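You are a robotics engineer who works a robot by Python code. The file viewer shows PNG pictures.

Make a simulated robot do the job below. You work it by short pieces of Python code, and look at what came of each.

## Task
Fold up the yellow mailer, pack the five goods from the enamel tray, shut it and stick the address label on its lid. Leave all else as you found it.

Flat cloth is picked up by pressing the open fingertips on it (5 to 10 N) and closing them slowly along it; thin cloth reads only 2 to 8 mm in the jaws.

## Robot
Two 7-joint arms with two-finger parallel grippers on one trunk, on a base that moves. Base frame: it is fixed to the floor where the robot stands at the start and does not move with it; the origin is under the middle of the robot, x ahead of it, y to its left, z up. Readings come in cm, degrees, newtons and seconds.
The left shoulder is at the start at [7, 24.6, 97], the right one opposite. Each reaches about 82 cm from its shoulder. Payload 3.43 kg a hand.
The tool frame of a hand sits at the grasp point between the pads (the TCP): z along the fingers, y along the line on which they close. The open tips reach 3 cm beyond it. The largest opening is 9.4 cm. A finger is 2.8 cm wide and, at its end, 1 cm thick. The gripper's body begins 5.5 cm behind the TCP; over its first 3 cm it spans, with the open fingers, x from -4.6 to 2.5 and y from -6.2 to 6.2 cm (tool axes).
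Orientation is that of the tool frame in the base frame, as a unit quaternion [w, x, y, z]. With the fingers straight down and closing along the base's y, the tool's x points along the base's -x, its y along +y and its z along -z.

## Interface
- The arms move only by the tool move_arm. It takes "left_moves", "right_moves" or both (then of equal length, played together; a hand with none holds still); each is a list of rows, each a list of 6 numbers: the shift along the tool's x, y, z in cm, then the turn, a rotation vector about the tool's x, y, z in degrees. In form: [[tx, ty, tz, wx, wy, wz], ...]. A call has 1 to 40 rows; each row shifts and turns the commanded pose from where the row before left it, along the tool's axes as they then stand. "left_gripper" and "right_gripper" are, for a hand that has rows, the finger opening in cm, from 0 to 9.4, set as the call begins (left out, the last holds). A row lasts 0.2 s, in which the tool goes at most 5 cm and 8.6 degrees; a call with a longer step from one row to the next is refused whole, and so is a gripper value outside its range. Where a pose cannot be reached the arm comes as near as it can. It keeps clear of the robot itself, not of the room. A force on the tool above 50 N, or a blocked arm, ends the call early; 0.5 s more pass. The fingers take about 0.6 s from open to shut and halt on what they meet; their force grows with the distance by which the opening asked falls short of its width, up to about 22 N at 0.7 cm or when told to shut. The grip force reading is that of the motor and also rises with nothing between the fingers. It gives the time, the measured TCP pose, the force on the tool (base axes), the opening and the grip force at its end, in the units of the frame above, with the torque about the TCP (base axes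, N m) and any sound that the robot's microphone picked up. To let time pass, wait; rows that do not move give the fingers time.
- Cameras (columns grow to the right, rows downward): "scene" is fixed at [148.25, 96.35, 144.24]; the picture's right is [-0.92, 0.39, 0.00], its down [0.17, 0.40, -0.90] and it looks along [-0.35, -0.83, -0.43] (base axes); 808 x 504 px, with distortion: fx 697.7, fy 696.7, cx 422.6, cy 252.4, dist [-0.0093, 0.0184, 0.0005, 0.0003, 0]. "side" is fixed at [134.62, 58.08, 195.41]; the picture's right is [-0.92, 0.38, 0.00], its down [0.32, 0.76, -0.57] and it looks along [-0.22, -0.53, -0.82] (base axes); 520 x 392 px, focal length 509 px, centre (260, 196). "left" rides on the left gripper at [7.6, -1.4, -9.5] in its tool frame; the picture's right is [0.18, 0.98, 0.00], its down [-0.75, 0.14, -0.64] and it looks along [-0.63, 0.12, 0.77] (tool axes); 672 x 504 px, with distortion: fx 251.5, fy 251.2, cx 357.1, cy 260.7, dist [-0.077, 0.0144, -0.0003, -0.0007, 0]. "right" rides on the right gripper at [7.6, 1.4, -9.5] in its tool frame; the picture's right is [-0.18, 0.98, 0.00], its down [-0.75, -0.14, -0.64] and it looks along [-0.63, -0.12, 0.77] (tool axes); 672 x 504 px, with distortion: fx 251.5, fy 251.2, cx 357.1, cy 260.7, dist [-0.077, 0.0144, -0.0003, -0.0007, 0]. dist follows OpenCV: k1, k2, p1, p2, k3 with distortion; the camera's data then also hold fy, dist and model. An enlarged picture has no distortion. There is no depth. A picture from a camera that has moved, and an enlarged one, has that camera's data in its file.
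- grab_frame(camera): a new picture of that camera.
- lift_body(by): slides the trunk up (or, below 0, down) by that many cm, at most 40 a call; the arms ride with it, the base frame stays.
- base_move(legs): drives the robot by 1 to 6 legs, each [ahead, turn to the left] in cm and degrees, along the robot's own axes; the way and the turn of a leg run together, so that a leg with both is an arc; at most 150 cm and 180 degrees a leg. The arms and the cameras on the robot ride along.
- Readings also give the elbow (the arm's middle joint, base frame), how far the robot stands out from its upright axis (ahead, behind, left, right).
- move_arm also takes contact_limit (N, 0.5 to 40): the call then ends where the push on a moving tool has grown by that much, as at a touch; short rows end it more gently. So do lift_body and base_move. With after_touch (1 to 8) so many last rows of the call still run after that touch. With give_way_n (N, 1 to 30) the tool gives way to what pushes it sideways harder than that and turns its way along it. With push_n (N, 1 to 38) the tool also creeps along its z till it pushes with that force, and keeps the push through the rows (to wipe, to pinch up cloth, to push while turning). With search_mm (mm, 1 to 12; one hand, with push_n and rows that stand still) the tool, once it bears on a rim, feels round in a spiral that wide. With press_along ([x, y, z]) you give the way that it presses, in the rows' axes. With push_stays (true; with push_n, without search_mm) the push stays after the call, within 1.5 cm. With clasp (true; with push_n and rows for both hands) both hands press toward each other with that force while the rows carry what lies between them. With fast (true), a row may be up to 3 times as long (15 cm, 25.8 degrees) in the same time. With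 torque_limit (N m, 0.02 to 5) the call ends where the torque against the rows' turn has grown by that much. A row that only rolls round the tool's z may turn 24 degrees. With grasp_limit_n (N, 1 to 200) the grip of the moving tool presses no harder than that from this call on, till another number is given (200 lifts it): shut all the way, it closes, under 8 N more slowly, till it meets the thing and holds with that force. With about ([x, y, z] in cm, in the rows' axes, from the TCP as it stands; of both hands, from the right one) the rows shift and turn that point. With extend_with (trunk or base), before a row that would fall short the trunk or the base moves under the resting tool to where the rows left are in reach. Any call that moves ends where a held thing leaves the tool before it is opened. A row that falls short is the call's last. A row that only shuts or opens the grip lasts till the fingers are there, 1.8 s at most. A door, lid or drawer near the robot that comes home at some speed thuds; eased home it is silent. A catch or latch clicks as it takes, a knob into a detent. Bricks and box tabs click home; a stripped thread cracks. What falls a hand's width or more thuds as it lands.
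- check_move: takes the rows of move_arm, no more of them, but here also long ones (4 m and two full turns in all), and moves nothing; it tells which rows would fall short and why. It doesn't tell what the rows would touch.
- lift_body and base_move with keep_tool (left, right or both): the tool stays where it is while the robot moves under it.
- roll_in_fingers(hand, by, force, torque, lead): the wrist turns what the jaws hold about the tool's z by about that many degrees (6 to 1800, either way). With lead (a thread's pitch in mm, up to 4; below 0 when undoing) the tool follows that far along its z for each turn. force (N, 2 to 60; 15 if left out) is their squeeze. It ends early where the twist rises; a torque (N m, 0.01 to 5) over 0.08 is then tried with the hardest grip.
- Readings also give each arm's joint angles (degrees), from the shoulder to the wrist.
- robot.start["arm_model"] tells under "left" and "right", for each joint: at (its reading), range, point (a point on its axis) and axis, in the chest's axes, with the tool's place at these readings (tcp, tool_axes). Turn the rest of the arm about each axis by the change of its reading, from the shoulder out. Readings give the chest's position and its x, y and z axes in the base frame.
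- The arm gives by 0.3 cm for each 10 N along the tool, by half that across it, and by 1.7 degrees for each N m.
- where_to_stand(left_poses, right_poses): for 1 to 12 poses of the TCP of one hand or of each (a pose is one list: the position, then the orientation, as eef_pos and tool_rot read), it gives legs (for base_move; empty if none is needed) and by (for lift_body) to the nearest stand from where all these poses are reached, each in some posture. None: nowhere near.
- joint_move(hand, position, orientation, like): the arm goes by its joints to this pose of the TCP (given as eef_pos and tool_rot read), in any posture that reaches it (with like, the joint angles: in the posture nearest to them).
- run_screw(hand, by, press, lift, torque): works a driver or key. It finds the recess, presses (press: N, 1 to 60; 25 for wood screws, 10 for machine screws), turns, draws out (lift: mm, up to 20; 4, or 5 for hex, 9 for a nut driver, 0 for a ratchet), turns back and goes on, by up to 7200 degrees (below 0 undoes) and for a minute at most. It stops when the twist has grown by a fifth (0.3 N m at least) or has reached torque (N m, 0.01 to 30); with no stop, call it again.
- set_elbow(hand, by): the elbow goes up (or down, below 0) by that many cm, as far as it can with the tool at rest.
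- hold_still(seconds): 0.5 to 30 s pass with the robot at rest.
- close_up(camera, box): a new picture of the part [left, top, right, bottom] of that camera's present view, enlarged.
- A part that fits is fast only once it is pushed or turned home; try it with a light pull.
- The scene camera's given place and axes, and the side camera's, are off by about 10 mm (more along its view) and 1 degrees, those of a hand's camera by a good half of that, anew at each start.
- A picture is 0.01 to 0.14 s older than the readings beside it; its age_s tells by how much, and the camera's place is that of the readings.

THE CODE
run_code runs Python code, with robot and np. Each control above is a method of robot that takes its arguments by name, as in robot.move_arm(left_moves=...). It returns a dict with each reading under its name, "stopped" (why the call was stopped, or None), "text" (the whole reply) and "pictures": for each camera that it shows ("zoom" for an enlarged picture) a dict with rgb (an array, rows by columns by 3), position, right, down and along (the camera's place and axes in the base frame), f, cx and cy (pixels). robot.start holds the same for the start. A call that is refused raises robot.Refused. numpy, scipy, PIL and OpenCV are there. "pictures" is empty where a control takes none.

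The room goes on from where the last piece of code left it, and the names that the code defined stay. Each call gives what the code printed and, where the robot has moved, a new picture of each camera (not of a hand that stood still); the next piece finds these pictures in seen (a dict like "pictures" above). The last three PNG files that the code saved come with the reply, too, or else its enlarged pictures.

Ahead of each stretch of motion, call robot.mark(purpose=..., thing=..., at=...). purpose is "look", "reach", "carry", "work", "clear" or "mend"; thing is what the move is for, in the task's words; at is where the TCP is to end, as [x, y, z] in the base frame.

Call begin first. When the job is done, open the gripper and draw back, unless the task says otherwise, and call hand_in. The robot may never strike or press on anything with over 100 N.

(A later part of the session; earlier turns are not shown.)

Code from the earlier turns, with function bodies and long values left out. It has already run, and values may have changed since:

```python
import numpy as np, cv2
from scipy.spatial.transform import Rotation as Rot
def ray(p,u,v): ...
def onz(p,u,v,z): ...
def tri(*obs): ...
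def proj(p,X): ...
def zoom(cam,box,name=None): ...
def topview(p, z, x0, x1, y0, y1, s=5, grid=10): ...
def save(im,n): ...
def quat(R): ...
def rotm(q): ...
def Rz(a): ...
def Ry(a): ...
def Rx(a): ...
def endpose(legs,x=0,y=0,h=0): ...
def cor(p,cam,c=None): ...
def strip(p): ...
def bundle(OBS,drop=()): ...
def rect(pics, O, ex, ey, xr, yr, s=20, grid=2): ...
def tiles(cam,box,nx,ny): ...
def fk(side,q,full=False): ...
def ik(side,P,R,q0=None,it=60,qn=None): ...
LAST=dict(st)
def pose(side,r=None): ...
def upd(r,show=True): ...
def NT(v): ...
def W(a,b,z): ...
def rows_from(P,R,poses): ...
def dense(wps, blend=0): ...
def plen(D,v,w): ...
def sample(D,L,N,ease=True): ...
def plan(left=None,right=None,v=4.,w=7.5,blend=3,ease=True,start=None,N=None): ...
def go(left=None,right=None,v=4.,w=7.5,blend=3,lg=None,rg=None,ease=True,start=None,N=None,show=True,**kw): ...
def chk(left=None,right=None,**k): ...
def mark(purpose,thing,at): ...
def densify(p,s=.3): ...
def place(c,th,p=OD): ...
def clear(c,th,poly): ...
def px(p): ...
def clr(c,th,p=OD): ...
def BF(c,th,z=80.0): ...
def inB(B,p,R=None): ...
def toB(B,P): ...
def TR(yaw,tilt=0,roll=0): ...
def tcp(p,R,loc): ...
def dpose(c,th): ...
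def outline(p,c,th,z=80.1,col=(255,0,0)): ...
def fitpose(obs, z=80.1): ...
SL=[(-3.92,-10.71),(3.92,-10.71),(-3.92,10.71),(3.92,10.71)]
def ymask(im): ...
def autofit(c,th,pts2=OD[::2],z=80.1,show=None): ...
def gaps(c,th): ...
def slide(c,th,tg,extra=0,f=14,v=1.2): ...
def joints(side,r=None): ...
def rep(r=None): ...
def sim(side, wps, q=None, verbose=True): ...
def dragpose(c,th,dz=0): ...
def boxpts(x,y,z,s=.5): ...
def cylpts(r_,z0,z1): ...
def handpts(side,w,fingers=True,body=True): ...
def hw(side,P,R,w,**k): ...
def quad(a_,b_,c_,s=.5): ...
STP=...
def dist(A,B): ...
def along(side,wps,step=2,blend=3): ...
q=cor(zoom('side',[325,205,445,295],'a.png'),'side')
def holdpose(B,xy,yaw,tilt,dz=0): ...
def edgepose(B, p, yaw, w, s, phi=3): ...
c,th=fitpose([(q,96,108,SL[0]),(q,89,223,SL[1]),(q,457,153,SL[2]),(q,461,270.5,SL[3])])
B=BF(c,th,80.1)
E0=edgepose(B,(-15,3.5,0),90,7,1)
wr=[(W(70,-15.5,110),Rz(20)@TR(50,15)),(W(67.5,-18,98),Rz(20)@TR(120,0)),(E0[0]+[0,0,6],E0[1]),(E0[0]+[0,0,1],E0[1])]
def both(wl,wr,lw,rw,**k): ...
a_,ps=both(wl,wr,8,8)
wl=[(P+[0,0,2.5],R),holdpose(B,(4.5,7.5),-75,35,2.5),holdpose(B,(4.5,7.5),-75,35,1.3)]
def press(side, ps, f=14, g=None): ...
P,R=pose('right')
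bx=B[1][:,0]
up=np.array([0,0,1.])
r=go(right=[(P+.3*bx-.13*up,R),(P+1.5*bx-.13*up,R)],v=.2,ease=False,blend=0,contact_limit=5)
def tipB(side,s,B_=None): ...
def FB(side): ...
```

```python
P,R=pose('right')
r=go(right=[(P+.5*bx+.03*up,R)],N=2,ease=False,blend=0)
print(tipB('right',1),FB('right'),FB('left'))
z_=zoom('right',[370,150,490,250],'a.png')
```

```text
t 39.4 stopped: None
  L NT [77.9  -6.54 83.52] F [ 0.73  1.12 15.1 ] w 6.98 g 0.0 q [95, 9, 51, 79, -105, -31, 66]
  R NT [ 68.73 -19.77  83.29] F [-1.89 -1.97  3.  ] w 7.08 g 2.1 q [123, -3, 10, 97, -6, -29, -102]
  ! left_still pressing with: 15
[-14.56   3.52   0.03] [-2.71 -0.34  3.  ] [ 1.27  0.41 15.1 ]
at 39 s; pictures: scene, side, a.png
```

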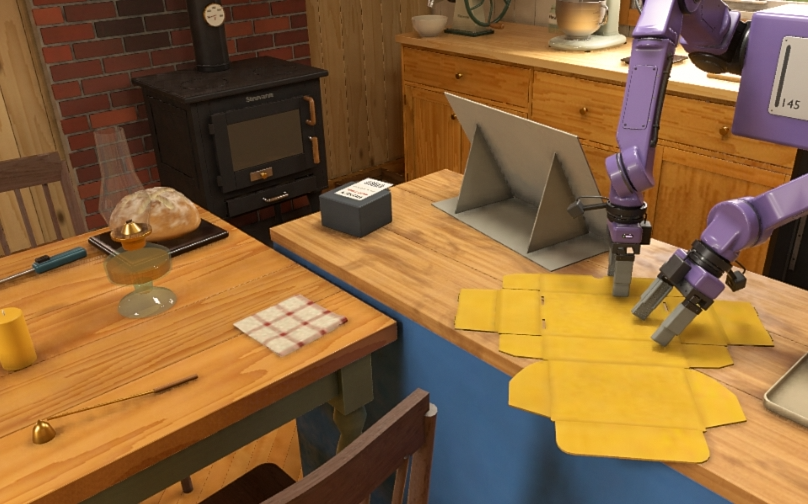

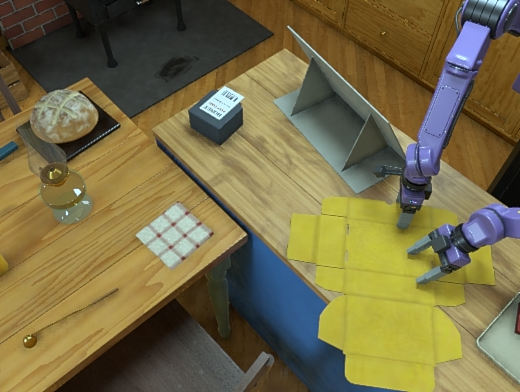

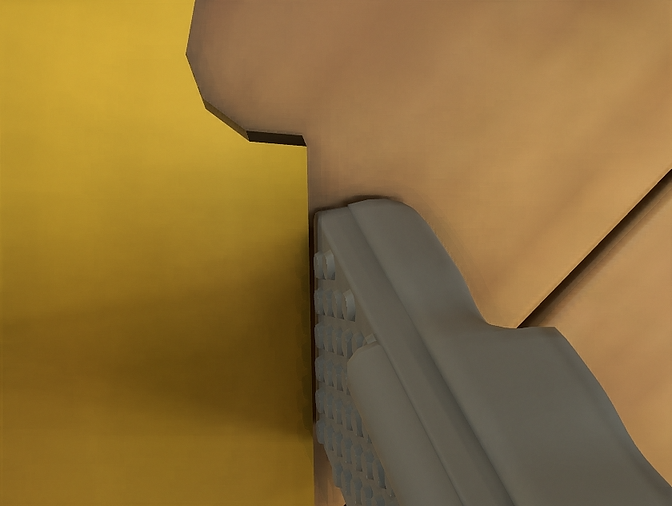

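```python
def shift(side,d,N=2,**k):
    P,R=pose(side);return upd(robot.move_arm(**{side+'_moves':[[float(x) for x in R.T@np.array(d)/N]+[0,0,0]]*N},**k))
r=shift('right',.5*bx+.03*up)
print(tipB('right',1),FB('right'),FB('left'))
z_=zoom('right',[370,150,490,250],'a.png')
```

```text
t 40.2 stopped: None
  L NT [77.93 -6.52 83.53] F [ 1.85  2.73 15.6 ] w 6.98 g 0.0 q [95, 9, 51, 79, -104, -31, 66]
  R NT [ 68.91 -19.59  83.15] F [-7.67 -7.64  1.2 ] w 7.23 g 5.4 q [122, -3, 10, 96, -6, -30, -102]
  ! left_still pressing with: 15
[-14.42   3.53  -0.08] [-10.77  -1.08   1.2 ] [ 3.16  0.95 15.6 ]
at 40 s; pictures: scene, side, a.png
```

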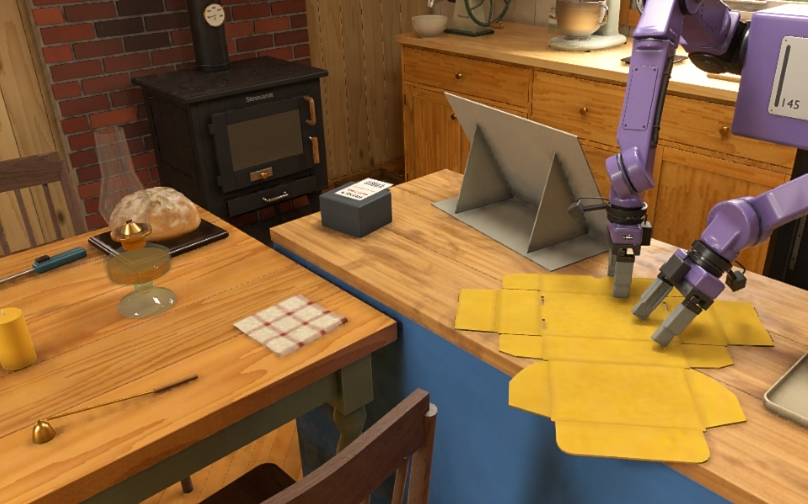

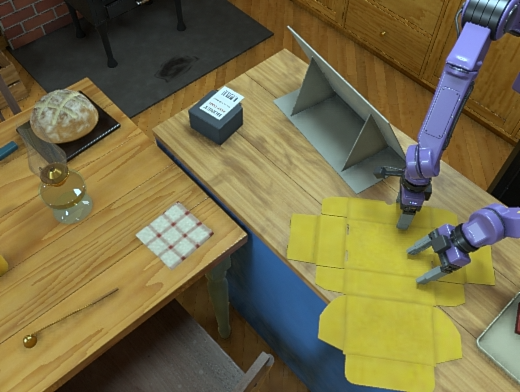

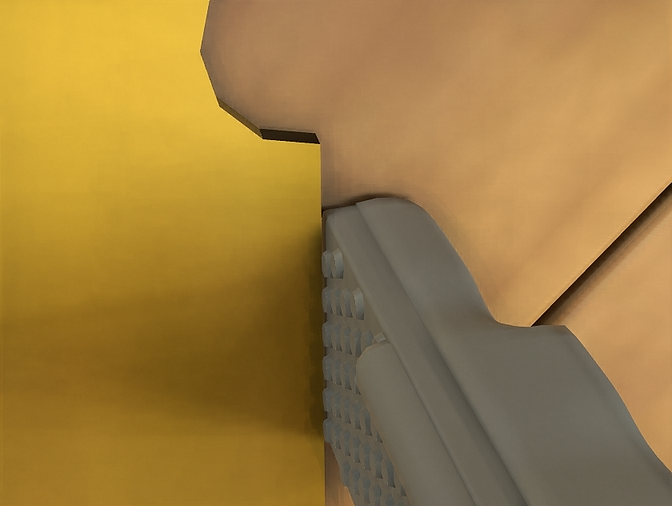

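```python
def arcrows(side,din,L,a0,a1,step=5,N0=10.8,N1=9,Ft=1.5,Ft0=0):
    P,R=pose(side)
    def cmd(a,N,F):
        a=np.radians(a);return din*(L*(1-np.cos(a))+(N*np.cos(a)+F*np.sin(a))/16)+up*(L*np.sin(a)+(-N*np.sin(a)+F*np.cos(a))/30)
    k=int(np.ceil(abs(a1-a0)/step));As=np.linspace(a0,a1,k+1);Ns=np.linspace(N0,N1,k+1);Fs=[Ft0]+[Ft]*k
    C=np.array([cmd(*x) for x in zip(As,Ns,Fs)])
    return [[float(x) for x in R.T@d_]+[0,0,0] for d_ in np.diff(C,axis=0)]
r=upd(robot.move_arm(right_moves=arcrows('right',bx,6.85,0,55)))
print(tipB('right',1),FB('right'),FB('left'))
z_=zoom('right',[300,100,560,300],'a.png')
```

```text
t 43.8 stopped: None
  L NT [78.07 -6.49 83.45] F [ 0.79  3.33 16.  ] w 6.98 g 0.0 q [95, 9, 51, 79, -105, -31, 66]
  R NT [ 71.4  -17.78  88.44] F [-0.32  0.01  0.  ] w 6.98 g 0.1 q [128, -2, 13, 93, -3, -39, -99]
  ! left_still pressing with: 15
[-11.16   3.38   5.15] [-0.24  0.21  0.  ] [ 2.71  2.09 16.  ]
at 44 s; pictures: scene, right, side, a.png
```

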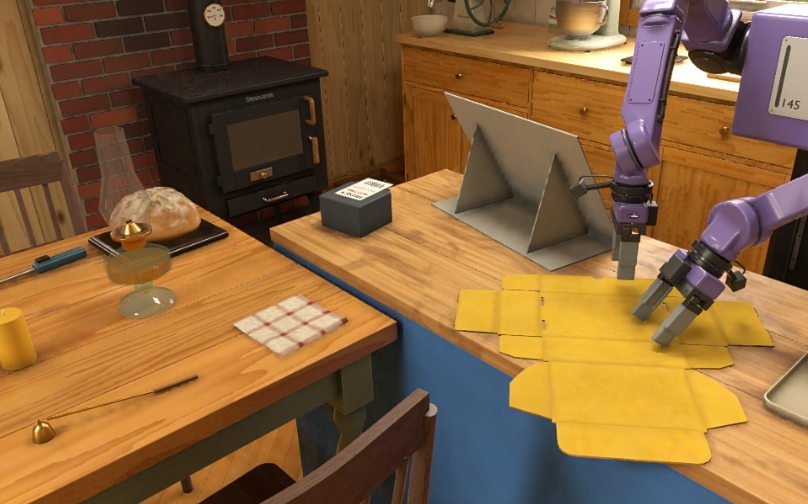

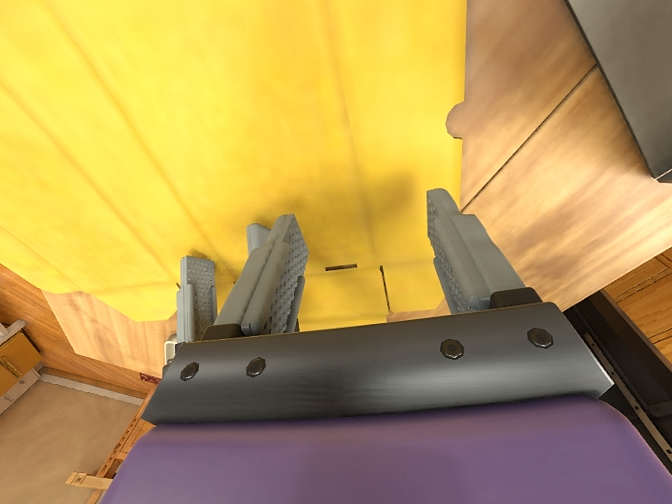

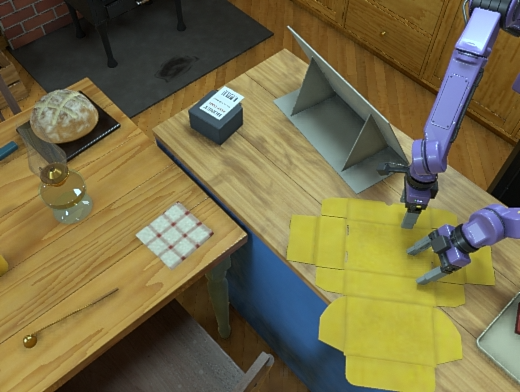

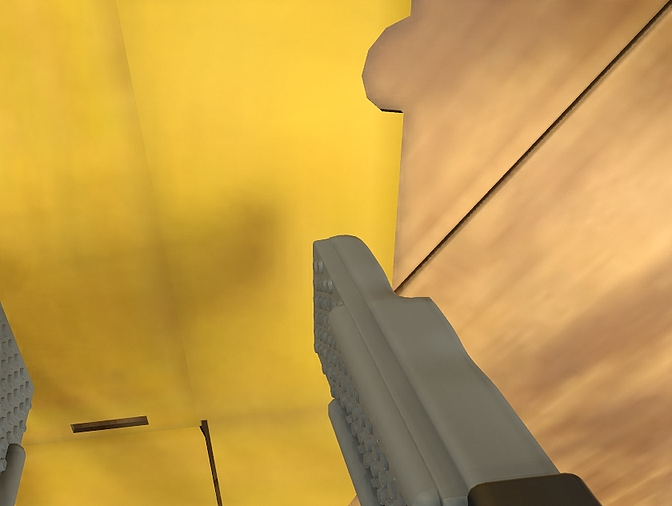

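```python
z1=cor(zoom('scene',[490,255,620,335],'a.png'),'scene');z2=cor(zoom('side',[312,190,392,250],'b.png'),'side')
for p in([-14.25,-11,0],[-12.5,-18.05,0],[-14.25,-1.05,0],[-3.92,-10.71,0]):print(p,proj(z1,inB(B,p)),proj(z2,inB(B,p)))
```

```text
[-14.25, -11, 0] [[304.83 121.86]] [[234.21  48.53]]
[-12.5, -18.05, 0] [[ 75.27 138.94]] [[63.62 62.56]]
[-14.25, -1.05, 0] [[631.59 135.48]] [[472.81  77.04]]
[-3.92, -10.71, 0] [[320.08 290.49]] [[228.78 259.22]]
at 44 s; pictures: a.png, b.png
```

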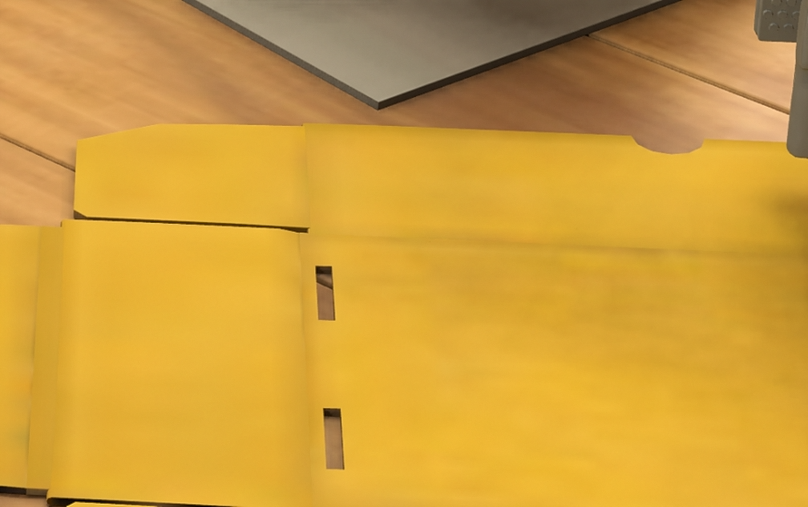

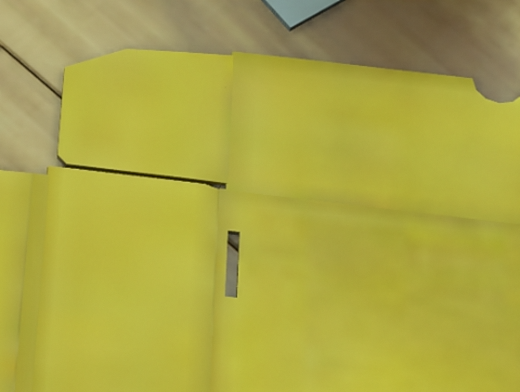

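```python
c,th=c+Rz(th)[:2,:2]@[0.2,0.15],th;B=BF(c,th,80.1)
mark('mend','yellow mailer: front wall',edgepose(B,(-14.25,3.5,0),90,7,1)[0])
def repress(side,f):
    P,R=pose(side);return upd(robot.move_arm(**{side+'_moves':[[0]*6]*2},push_n=f,press_along=[float(x) for x in R.T@[0,0,-1]],push_stays=True),False)
repress('left',24)
go(right=[edgepose(B,(-15.1,3.5,1.6),90,7,1),edgepose(B,(-15.1,3.5,.3),90,7,1)],v=2,blend=1,show=False)
P,R=pose('right');print(tipB('right',1))
r=go(right=[edgepose(B,(-14.7,3.5,-.15),90,7,1)],N=2,ease=False,show=False);print(tipB('right',1),FB('right'))
r=shift('right',1.0*bx,3);print(tipB('right',1),FB('right'),FB('left'))
z_=zoom('right',[370,150,490,250],'a.png')
```

```text
[-15.29   3.48   0.44]
[-14.7    3.53  -0.1 ] [-0.81 -0.02  3.4 ]
t 47.7 stopped: None
  L NT [78.05 -6.49 83.44] F [ 4.81  5.91 21.8 ] w 6.98 g 0.1 q [95, 9, 51, 79, -105, -31, 66]
  R NT [ 68.99 -19.39  83.21] F [-10.32  -8.48   4.1 ] w 7.23 g 4.8 q [122, -3, 11, 95, -7, -31, -100]
  ! left_still pressing with: 24
[-14.45   3.45  -0.01] [-13.36  -0.06   4.1 ] [ 7.46  1.55 21.8 ]
at 48 s; pictures: scene, right, side, a.png
```

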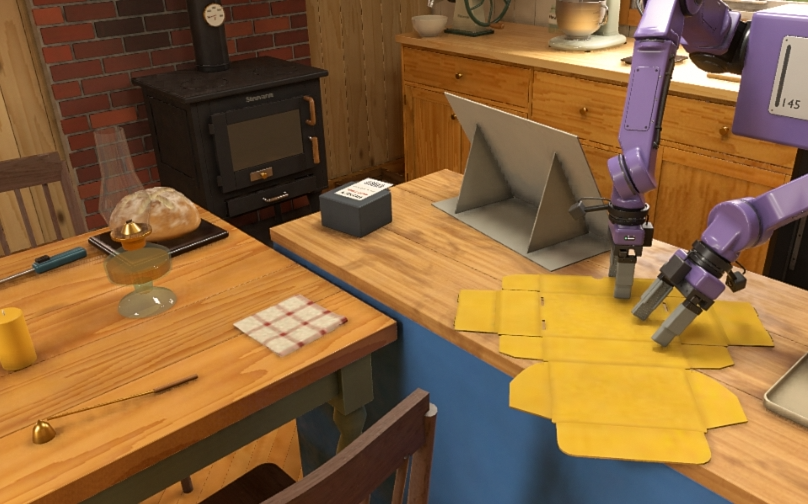

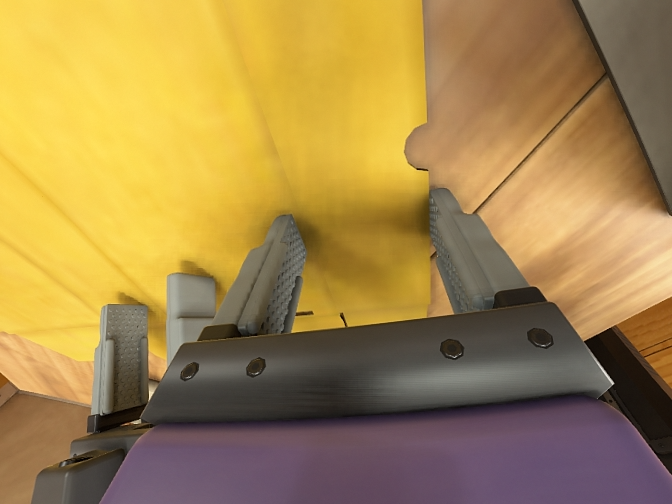

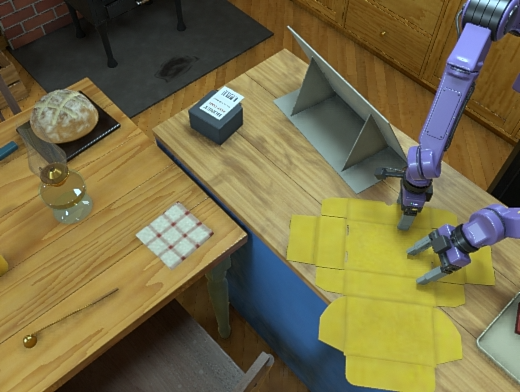

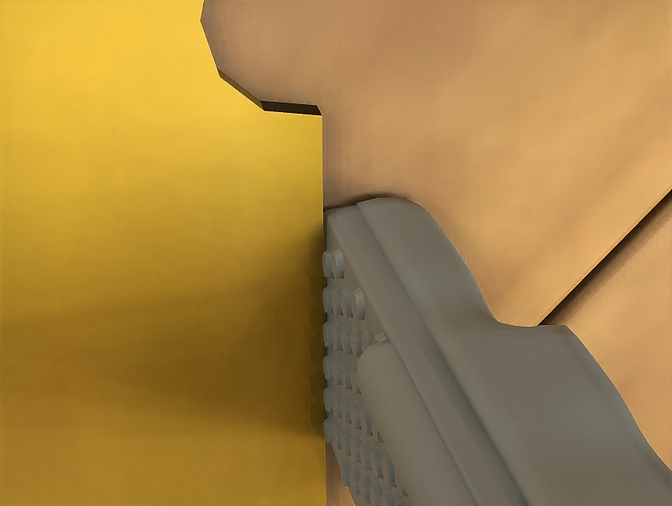

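```python
mark('work','yellow mailer: front wall',edgepose(B,(-11,3.5,6),90,7,1)[0])
r=shift('right',.6*up+.02*bx,2);print(tipB('right',1),FB('right'),FB('left'))
z_=zoom('right',[370,150,490,250],'a.png')
```

```text
t 48.6 stopped: None
  L NT [78.05 -6.48 83.44] F [ 3.75  5.34 24.1 ] w 6.98 g 0.1 q [95, 9, 51, 79, -105, -31, 66]
  R NT [ 68.94 -19.32  83.57] F [-11.25  -8.68  -0.5 ] w 7.32 g 7.4 q [122, -3, 11, 95, -7, -32, -100]
  ! left_still pressing with: 24
[-14.49   3.53   0.36] [-14.2    0.37  -0.5 ] [ 6.28  1.77 24.1 ]
at 49 s; pictures: scene, right, side, a.png
```

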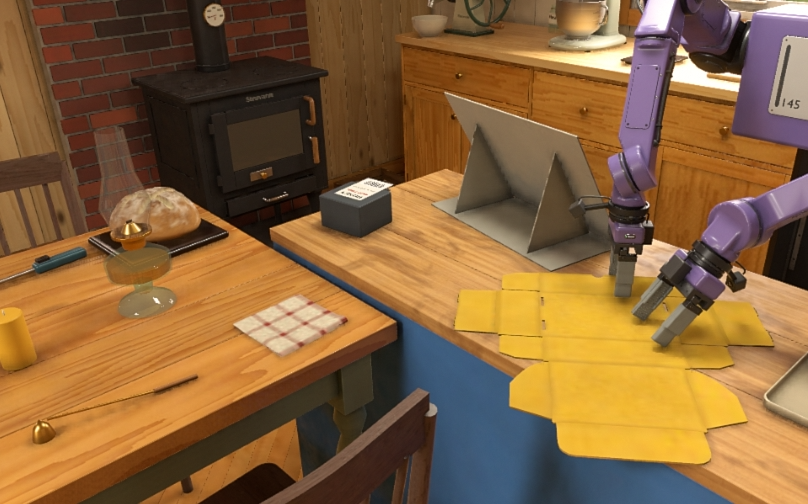

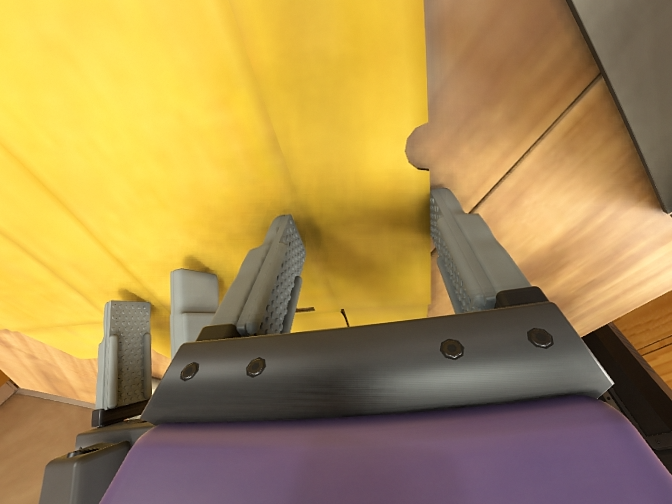

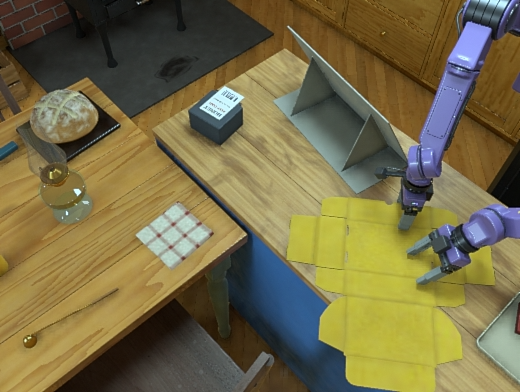

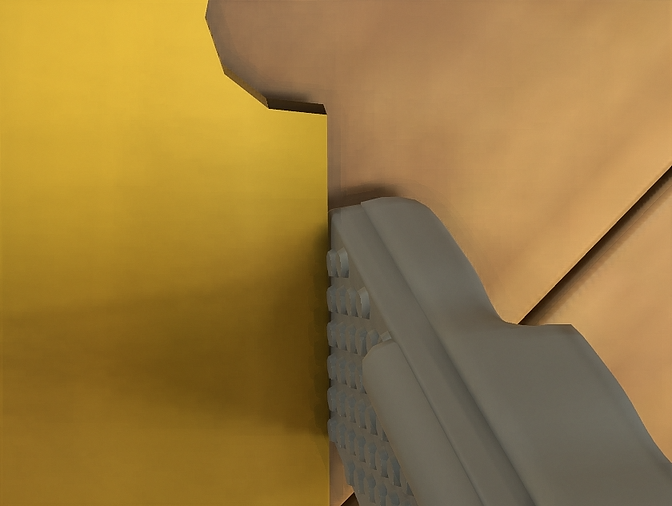

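```python
for a0,a1 in((3.5,11),(11,19)):
    r=upd(robot.move_arm(right_moves=arcrows('right',bx,6.85,a0,a1,4,14,14,1.5,1.5)),False)
    F=FB('right');a=np.radians(a1);print(a1,tipB('right',1),F,'N %.1f Ft %.1f'%(-F[0]*np.cos(a)+F[2]*np.sin(a),-F[0]*np.sin(a)-F[2]*np.cos(a)),FB('left'))
    if F[0]>-4:break
z_=zoom('right',[370,150,490,250],'a.png');z1=cor(zoom('scene',[490,255,620,335],'b.png'),'scene')
```

```text
11 [-14.33   3.6    1.08] [-12.93  -0.97  -0.7 ] N 12.6 Ft 3.2 [ 5.3   2.24 25.  ]
19 [-14.04   3.59   2.1 ] [-13.21  -2.65   1.1 ] N 12.8 Ft 3.3 [ 6.28  2.94 23.4 ]
at 50 s; pictures: scene, right, side, a.png, b.png
```

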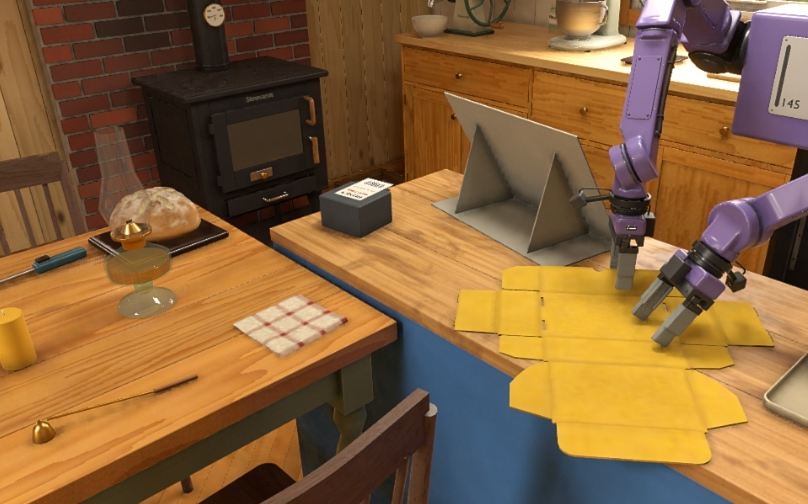

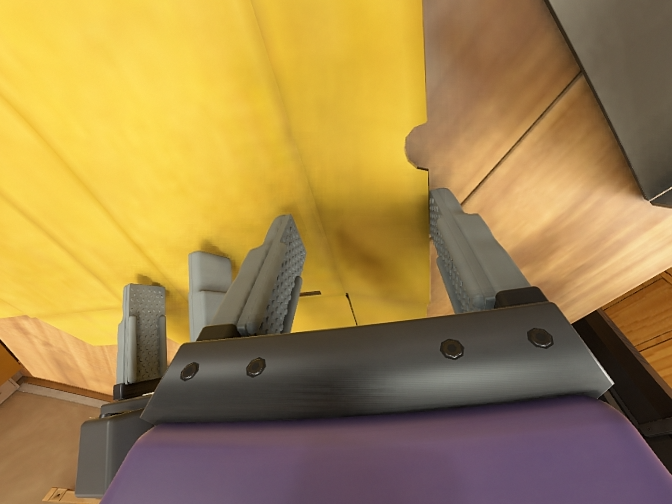

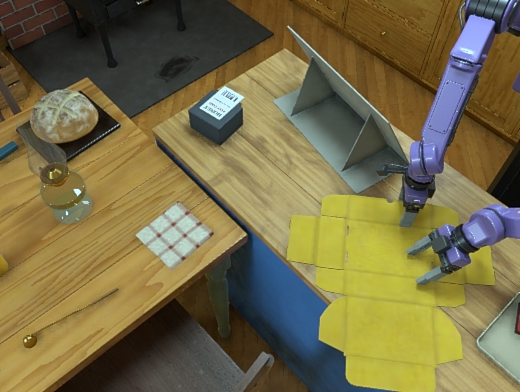

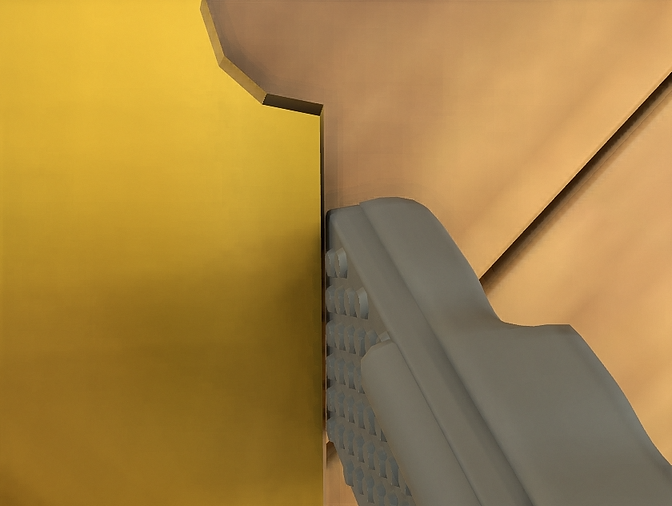

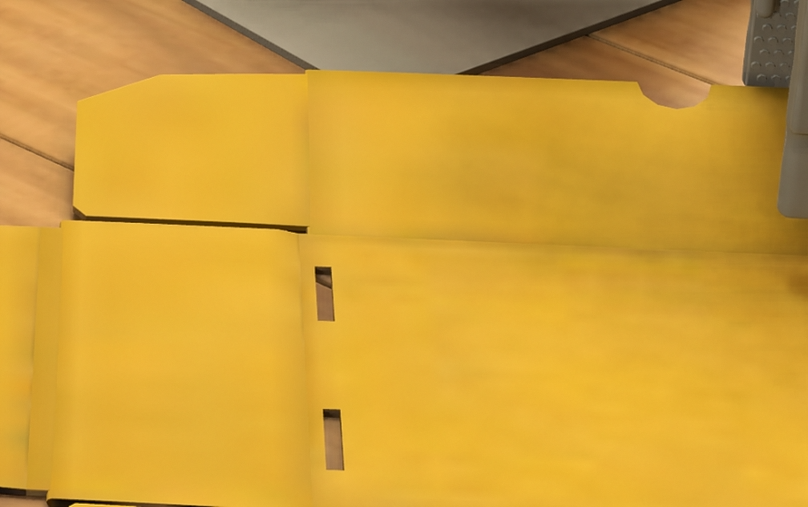

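```python
def arc_fb(side,s,din,L,stops,N=13,Ft=3.2,step=5):
    for a0,a1 in zip(stops[:-1],stops[1:]):
        F=np.array(LAST[side+'_ft_force']);a=np.radians(a0);Nn=-(F@din)*np.cos(a)+F[2]*np.sin(a)
        upd(robot.move_arm(**{side+'_moves':arcrows(side,din,L,a0,a1,step,Nn,N,Ft,Ft)}),False)
        F=np.array(LAST[side+'_ft_force']);a=np.radians(a1);Nn=-(F@din)*np.cos(a)+F[2]*np.sin(a)
        print(a1,tipB(side,s),FB(side),'N %.1f Ft %.1f'%(Nn,-(F@din)*np.sin(a)-F[2]*np.cos(a)),LAST['stopped'])
        if Nn<3 or LAST['stopped']:return False
    return True
arc_fb('right',1,bx,6.85,[19,40,65]);rep()
z_=zoom('right',[370,150,490,250],'a.png');z1=cor(zoom('scene',[490,245,620,325],'b.png'),'scene')
```

```text
40 [-12.22   3.46   4.13] [ 0.82 -0.21  0.  ] N -0.6 Ft -0.5 None
t 52.6 stopped: None
  L NT [78.07 -6.47 83.44] F [ 1.44  3.95 25.2 ] w 6.98 g 0.0 q [95, 9, 51, 79, -106, -31, 67]
  R NT [ 70.58 -18.09  87.4 ] F [0.77 0.36 0.  ] w 6.99 g 0.0 q [127, -2, 13, 94, -5, -36, -99]
  ! left_still pressing with: 24
at 53 s; pictures: scene, right, side, a.png, b.png
```

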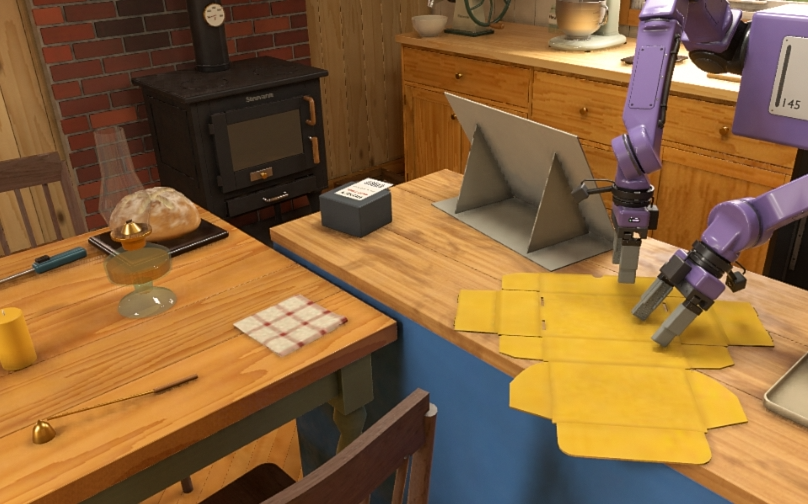

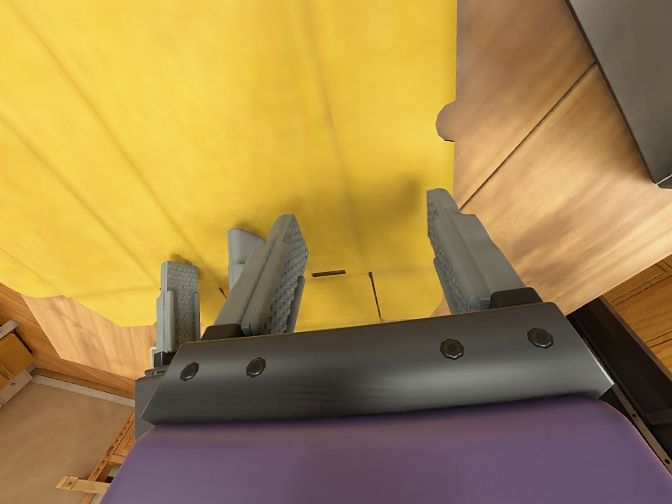

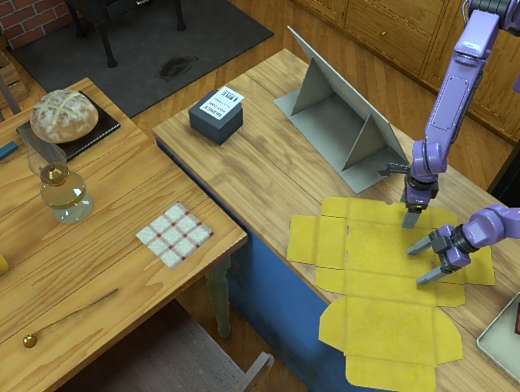

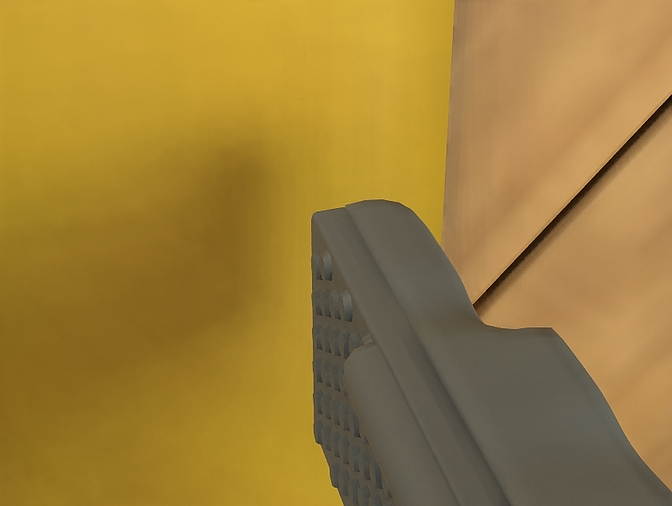

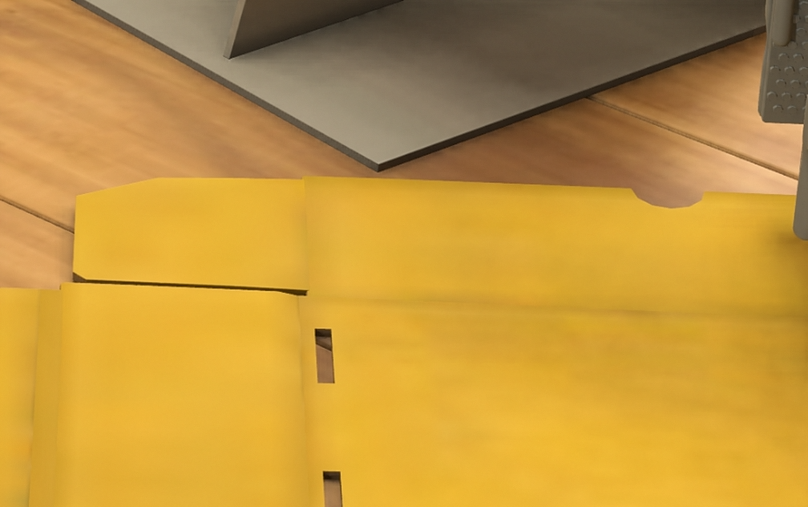

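```python
mark('mend','yellow mailer: front wall',edgepose(B,(-14.25,3.5,0),90,7,1)[0])
go(right=[edgepose(B,(-15.2,3.5,2.2),90,7,1),edgepose(B,(-15.0,3.5,.3),90,7,1)],v=2,blend=1,show=False)
r=go(right=[edgepose(B,(-14.7,3.5,-.05),90,7,1)],N=2,ease=False,show=False);print(tipB('right',1),FB('right'))
r=shift('right',.85*bx,3,);print(tipB('right',1),FB('right'))
mark('work','yellow mailer: front wall',edgepose(B,(-11,3.5,6),90,7,1)[0])
if FB('right')[0]<-6: arc_fb('right',1,bx,6.85,[3,22,42],N=11)
z_=zoom('right',[370,150,490,250],'a.png');z1=cor(zoom('scene',[490,245,620,325],'b.png'),'scene')
```

```text
[-14.68   3.34  -0.1 ] [ 0.14 -0.03  0.9 ]
t 55.4 stopped: None
  L NT [78.06 -6.48 83.44] F [ 3.08  4.95 23.2 ] w 6.98 g 0.0 q [95, 9, 51, 79, -106, -31, 66]
  R NT [ 68.9  -19.31  83.18] F [-7.07 -5.09  2.  ] w 7.19 g 4.5 q [122, -3, 10, 95, -5, -30, -102]
  ! left_still pressing with: 24
[-14.42   3.61  -0.07] [-8.69  0.51  2.  ]
22 [-14.05   3.58   2.  ] [-12.4   -0.89   1.3 ] N 12.0 Ft 3.4 None
42 [-12.85   3.62   4.01] [-13.62  -0.21   4.6 ] N 13.2 Ft 5.7 None
at 58 s; pictures: scene, right, side, a.png, b.png
```

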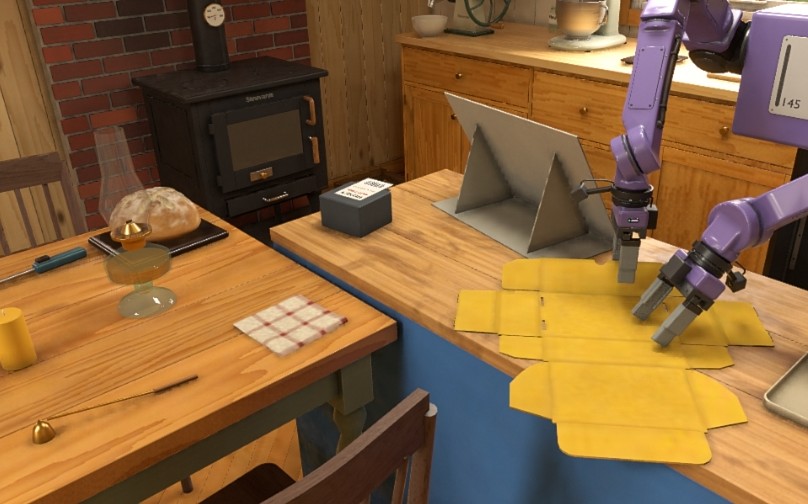

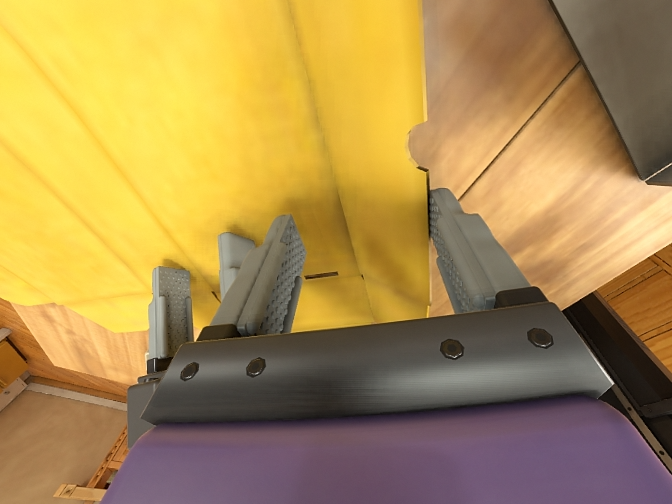

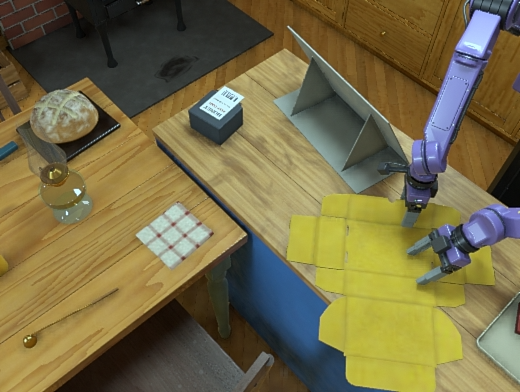

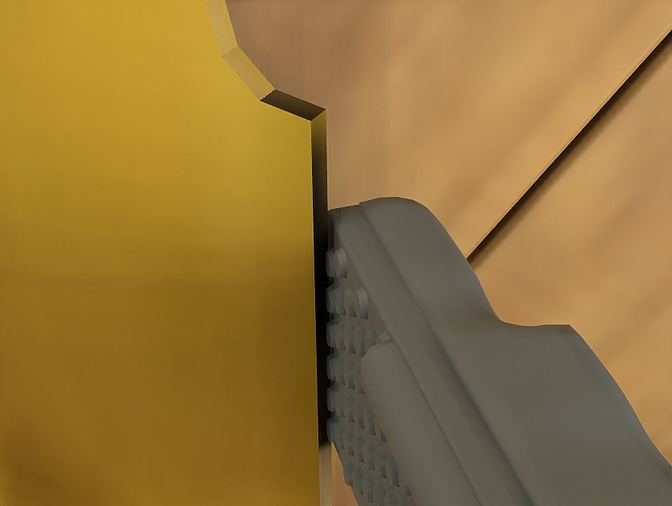

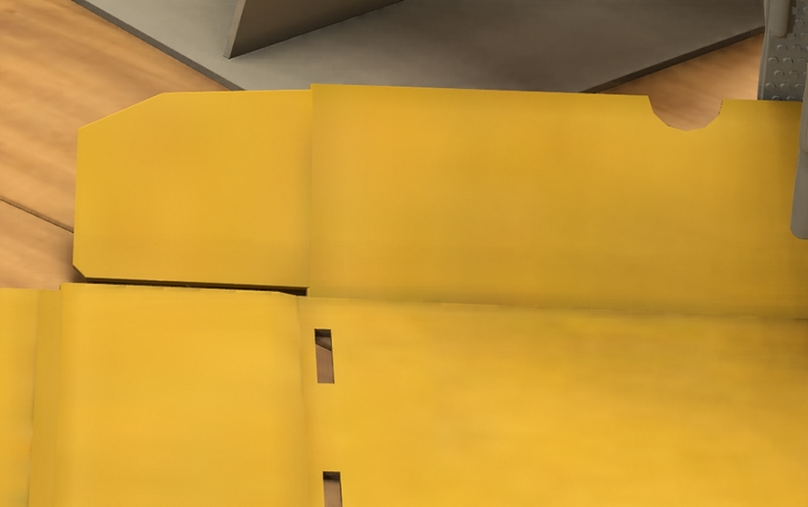

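```python
def tips(side,s,pts_,yaw,w,phi=3,**k):
    return go(**{side:[edgepose(B,p,yaw,w,s,phi) for p in pts_]},**k)
P,R=pose('right');cmd0=(P+.8*bx-.15*up,R)
wp=[edgepose(B,(x,3.5,z),90,7,1) for x,z in((-11,4.8),(-9.7,5.25),(-7.5,5.4),(-5.5,5.3),(-4.2,5.0))]
r=go(right=wp,start={'right':cmd0},v=.9,blend=.5);print(tipB('right',1),FB('right'),FB('left'))
z1=cor(zoom('scene',[490,245,620,325],'a.png'),'scene')
r=go(right=[edgepose(B,(-9.5,3.5,5.6),90,7,1)],v=1.5);print(tipB('right',1),FB('right'),FB('left'))
z2=cor(zoom('side',[312,190,392,250],'b.png'),'side');z3=cor(zoom('scene',[490,245,620,325],'c.png'),'scene')
for a_ in(70,80,90,100,110,120):
    p=[-7.4-6.85*np.cos(np.radians(a_)),-11,6.85*np.sin(np.radians(a_))];print(a_,proj(z1,inB(B,p)),proj(z2,inB(B,p)))
```

```text
t 60.6 stopped: None
  L NT [78.07 -6.47 83.44] F [ 3.08  3.78 24.5 ] w 6.98 g 0.2 q [95, 9, 51, 79, -106, -31, 66]
  R NT [ 76.4  -13.42  88.57] F [-3.06 -3.14  1.9 ] w 7.11 g 1.3 q [120, -7, 15, 76, 1, -48, -95]
  ! left_still pressing with: 24
[-4.74  3.45  5.22] [-4.36 -0.51  1.9 ] [ 4.77  0.99 24.5 ]
t 62.4 stopped: None
  L NT [78.07 -6.47 83.44] F [ 1.69  4.07 24.5 ] w 6.98 g 0.2 q [95, 9, 51, 79, -106, -31, 67]
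  R NT [ 72.74 -16.21  89.03] F [-0.46  0.49  0.  ] w 6.99 g 0.0 q [126, -4, 14, 88, -2, -42, -97]
  ! left_still pressing with: 24
[-9.33  3.58  5.74] [-0.05  0.67  0.  ] [ 3.88  2.09 24.5 ]
70 [[323.27  67.44]] [[255.15  55.4 ]]
80 [[324.54  75.7 ]] [[254.96  75.04]]
90 [[325.48  90.98]] [[253.96  98.59]]
100 [[326.06 112.96]] [[252.17 125.29]]
110 [[326.25 141.08]] [[249.63 154.27]]
120 [[326.03 174.5 ]] [[246.43 184.52]]
at 62 s; pictures: scene, right, side, a.png, b.png, c.png
```

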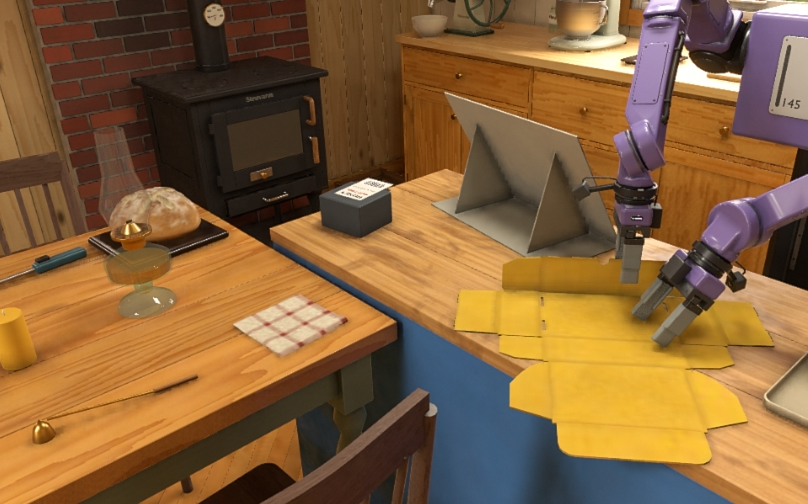

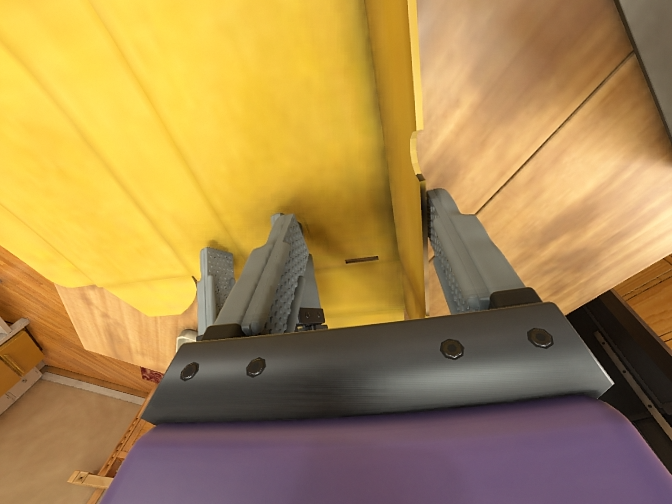

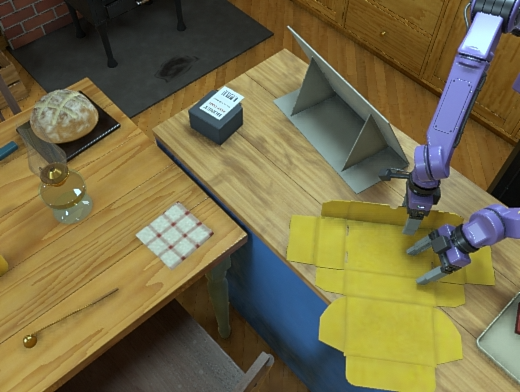

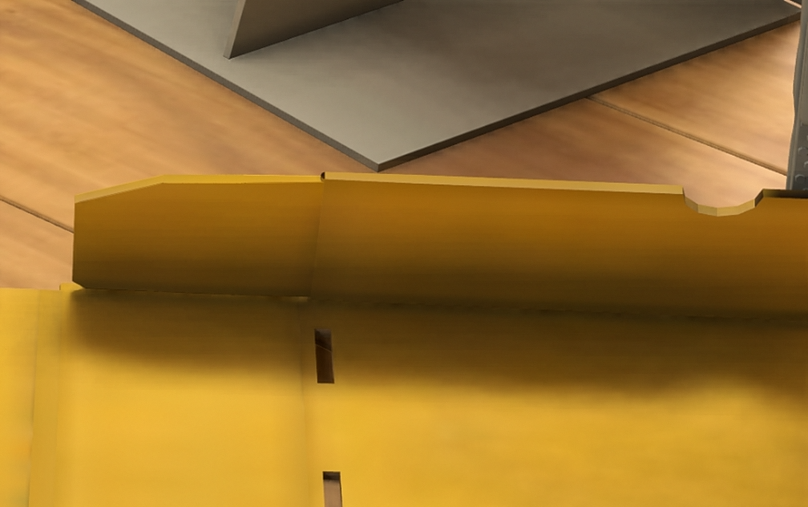

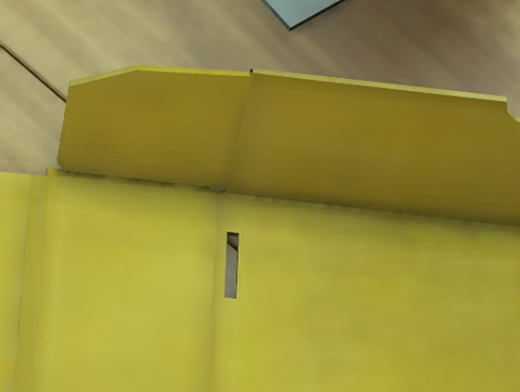

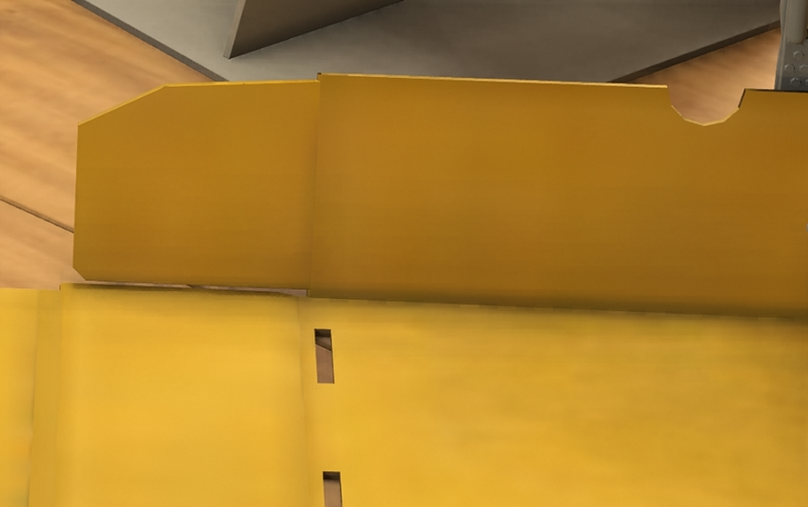

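```python
def wallpt(a,r,y,extra=0,off=.3):
    a=np.radians(a);return (-7.4-r*np.cos(a)-(off-extra)*np.sin(a),y,.1+r*np.sin(a)-(off-extra)*np.cos(a))
print(wallpt(120,5.7,0))
wp=[edgepose(B,wallpt(a_,5.5,1.5,.3),90,5,1) for a_ in(90,105,118,131)]
print(dist(hw('left',*pose('left'),7),hw('right',*wp[-1],5)))
r=go(right=wp,v=1.3,blend=.5,rg=5);print(tipB('right',1),FB('right'),FB('left'))
z1=cor(zoom('side',[312,190,392,250]),'side')
r=go(right=[edgepose(B,wallpt(105,5.5,1.5),90,5,1),edgepose(B,(-8.9,1.5,5.8),90,5,1)],v=1.5,blend=.5);print(tipB('right',1),FB('right'),FB('left'))
z2=cor(zoom('side',[312,190,392,250]),'side');save(np.hstack([z1['rgb'],z2['rgb']]),'a.png')
for a_ in(80,85,90,120,130,140):
    p=[-7.4-6.85*np.cos(np.radians(a_)),-11,6.85*np.sin(np.radians(a_))];print(a_,proj(z2,inB(B,p)))
```

```text
(np.float64(-4.8098076211353336), 0, np.float64(5.186344801571301))
2.439660780453095
t 64.1 stopped: None
  L NT [78.07 -6.47 83.44] F [ 2.88  3.53 23.2 ] w 6.98 g 0.2 q [95, 9, 51, 79, -106, -31, 66]
  R NT [ 77.49 -15.1   87.46] F [-2.61 -2.78  2.8 ] w 5.09 g 2.1 q [116, -5, 14, 71, 0, -52, -95]
  ! left_still pressing with: 24
[-4.05  1.46  4.25] [-3.77 -0.51  2.8 ] [ 4.46  0.92 23.2 ]
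t 65.5 stopped: None
  L NT [78.07 -6.47 83.44] F [ 0.89  3.61 26.2 ] w 6.98 g 0.0 q [95, 9, 51, 79, -106, -31, 67]
  R NT [ 73.84 -17.95  88.8 ] F [ 0.73 -0.05 -0.3 ] w 4.99 g 0.0 q [125, -1, 14, 87, -3, -42, -98]
  ! left_still pressing with: 24
[-8.56  1.56  5.55] [ 0.53 -0.5  -0.3 ] [ 2.97  2.24 26.2 ]
80 [[254.96  75.04]]
85 [[254.56  86.37]]
90 [[253.96  98.59]]
120 [[246.43 184.52]]
130 [[242.69 215.  ]]
140 [[238.52 244.63]]
at 66 s; pictures: scene, right, side, a.png
```

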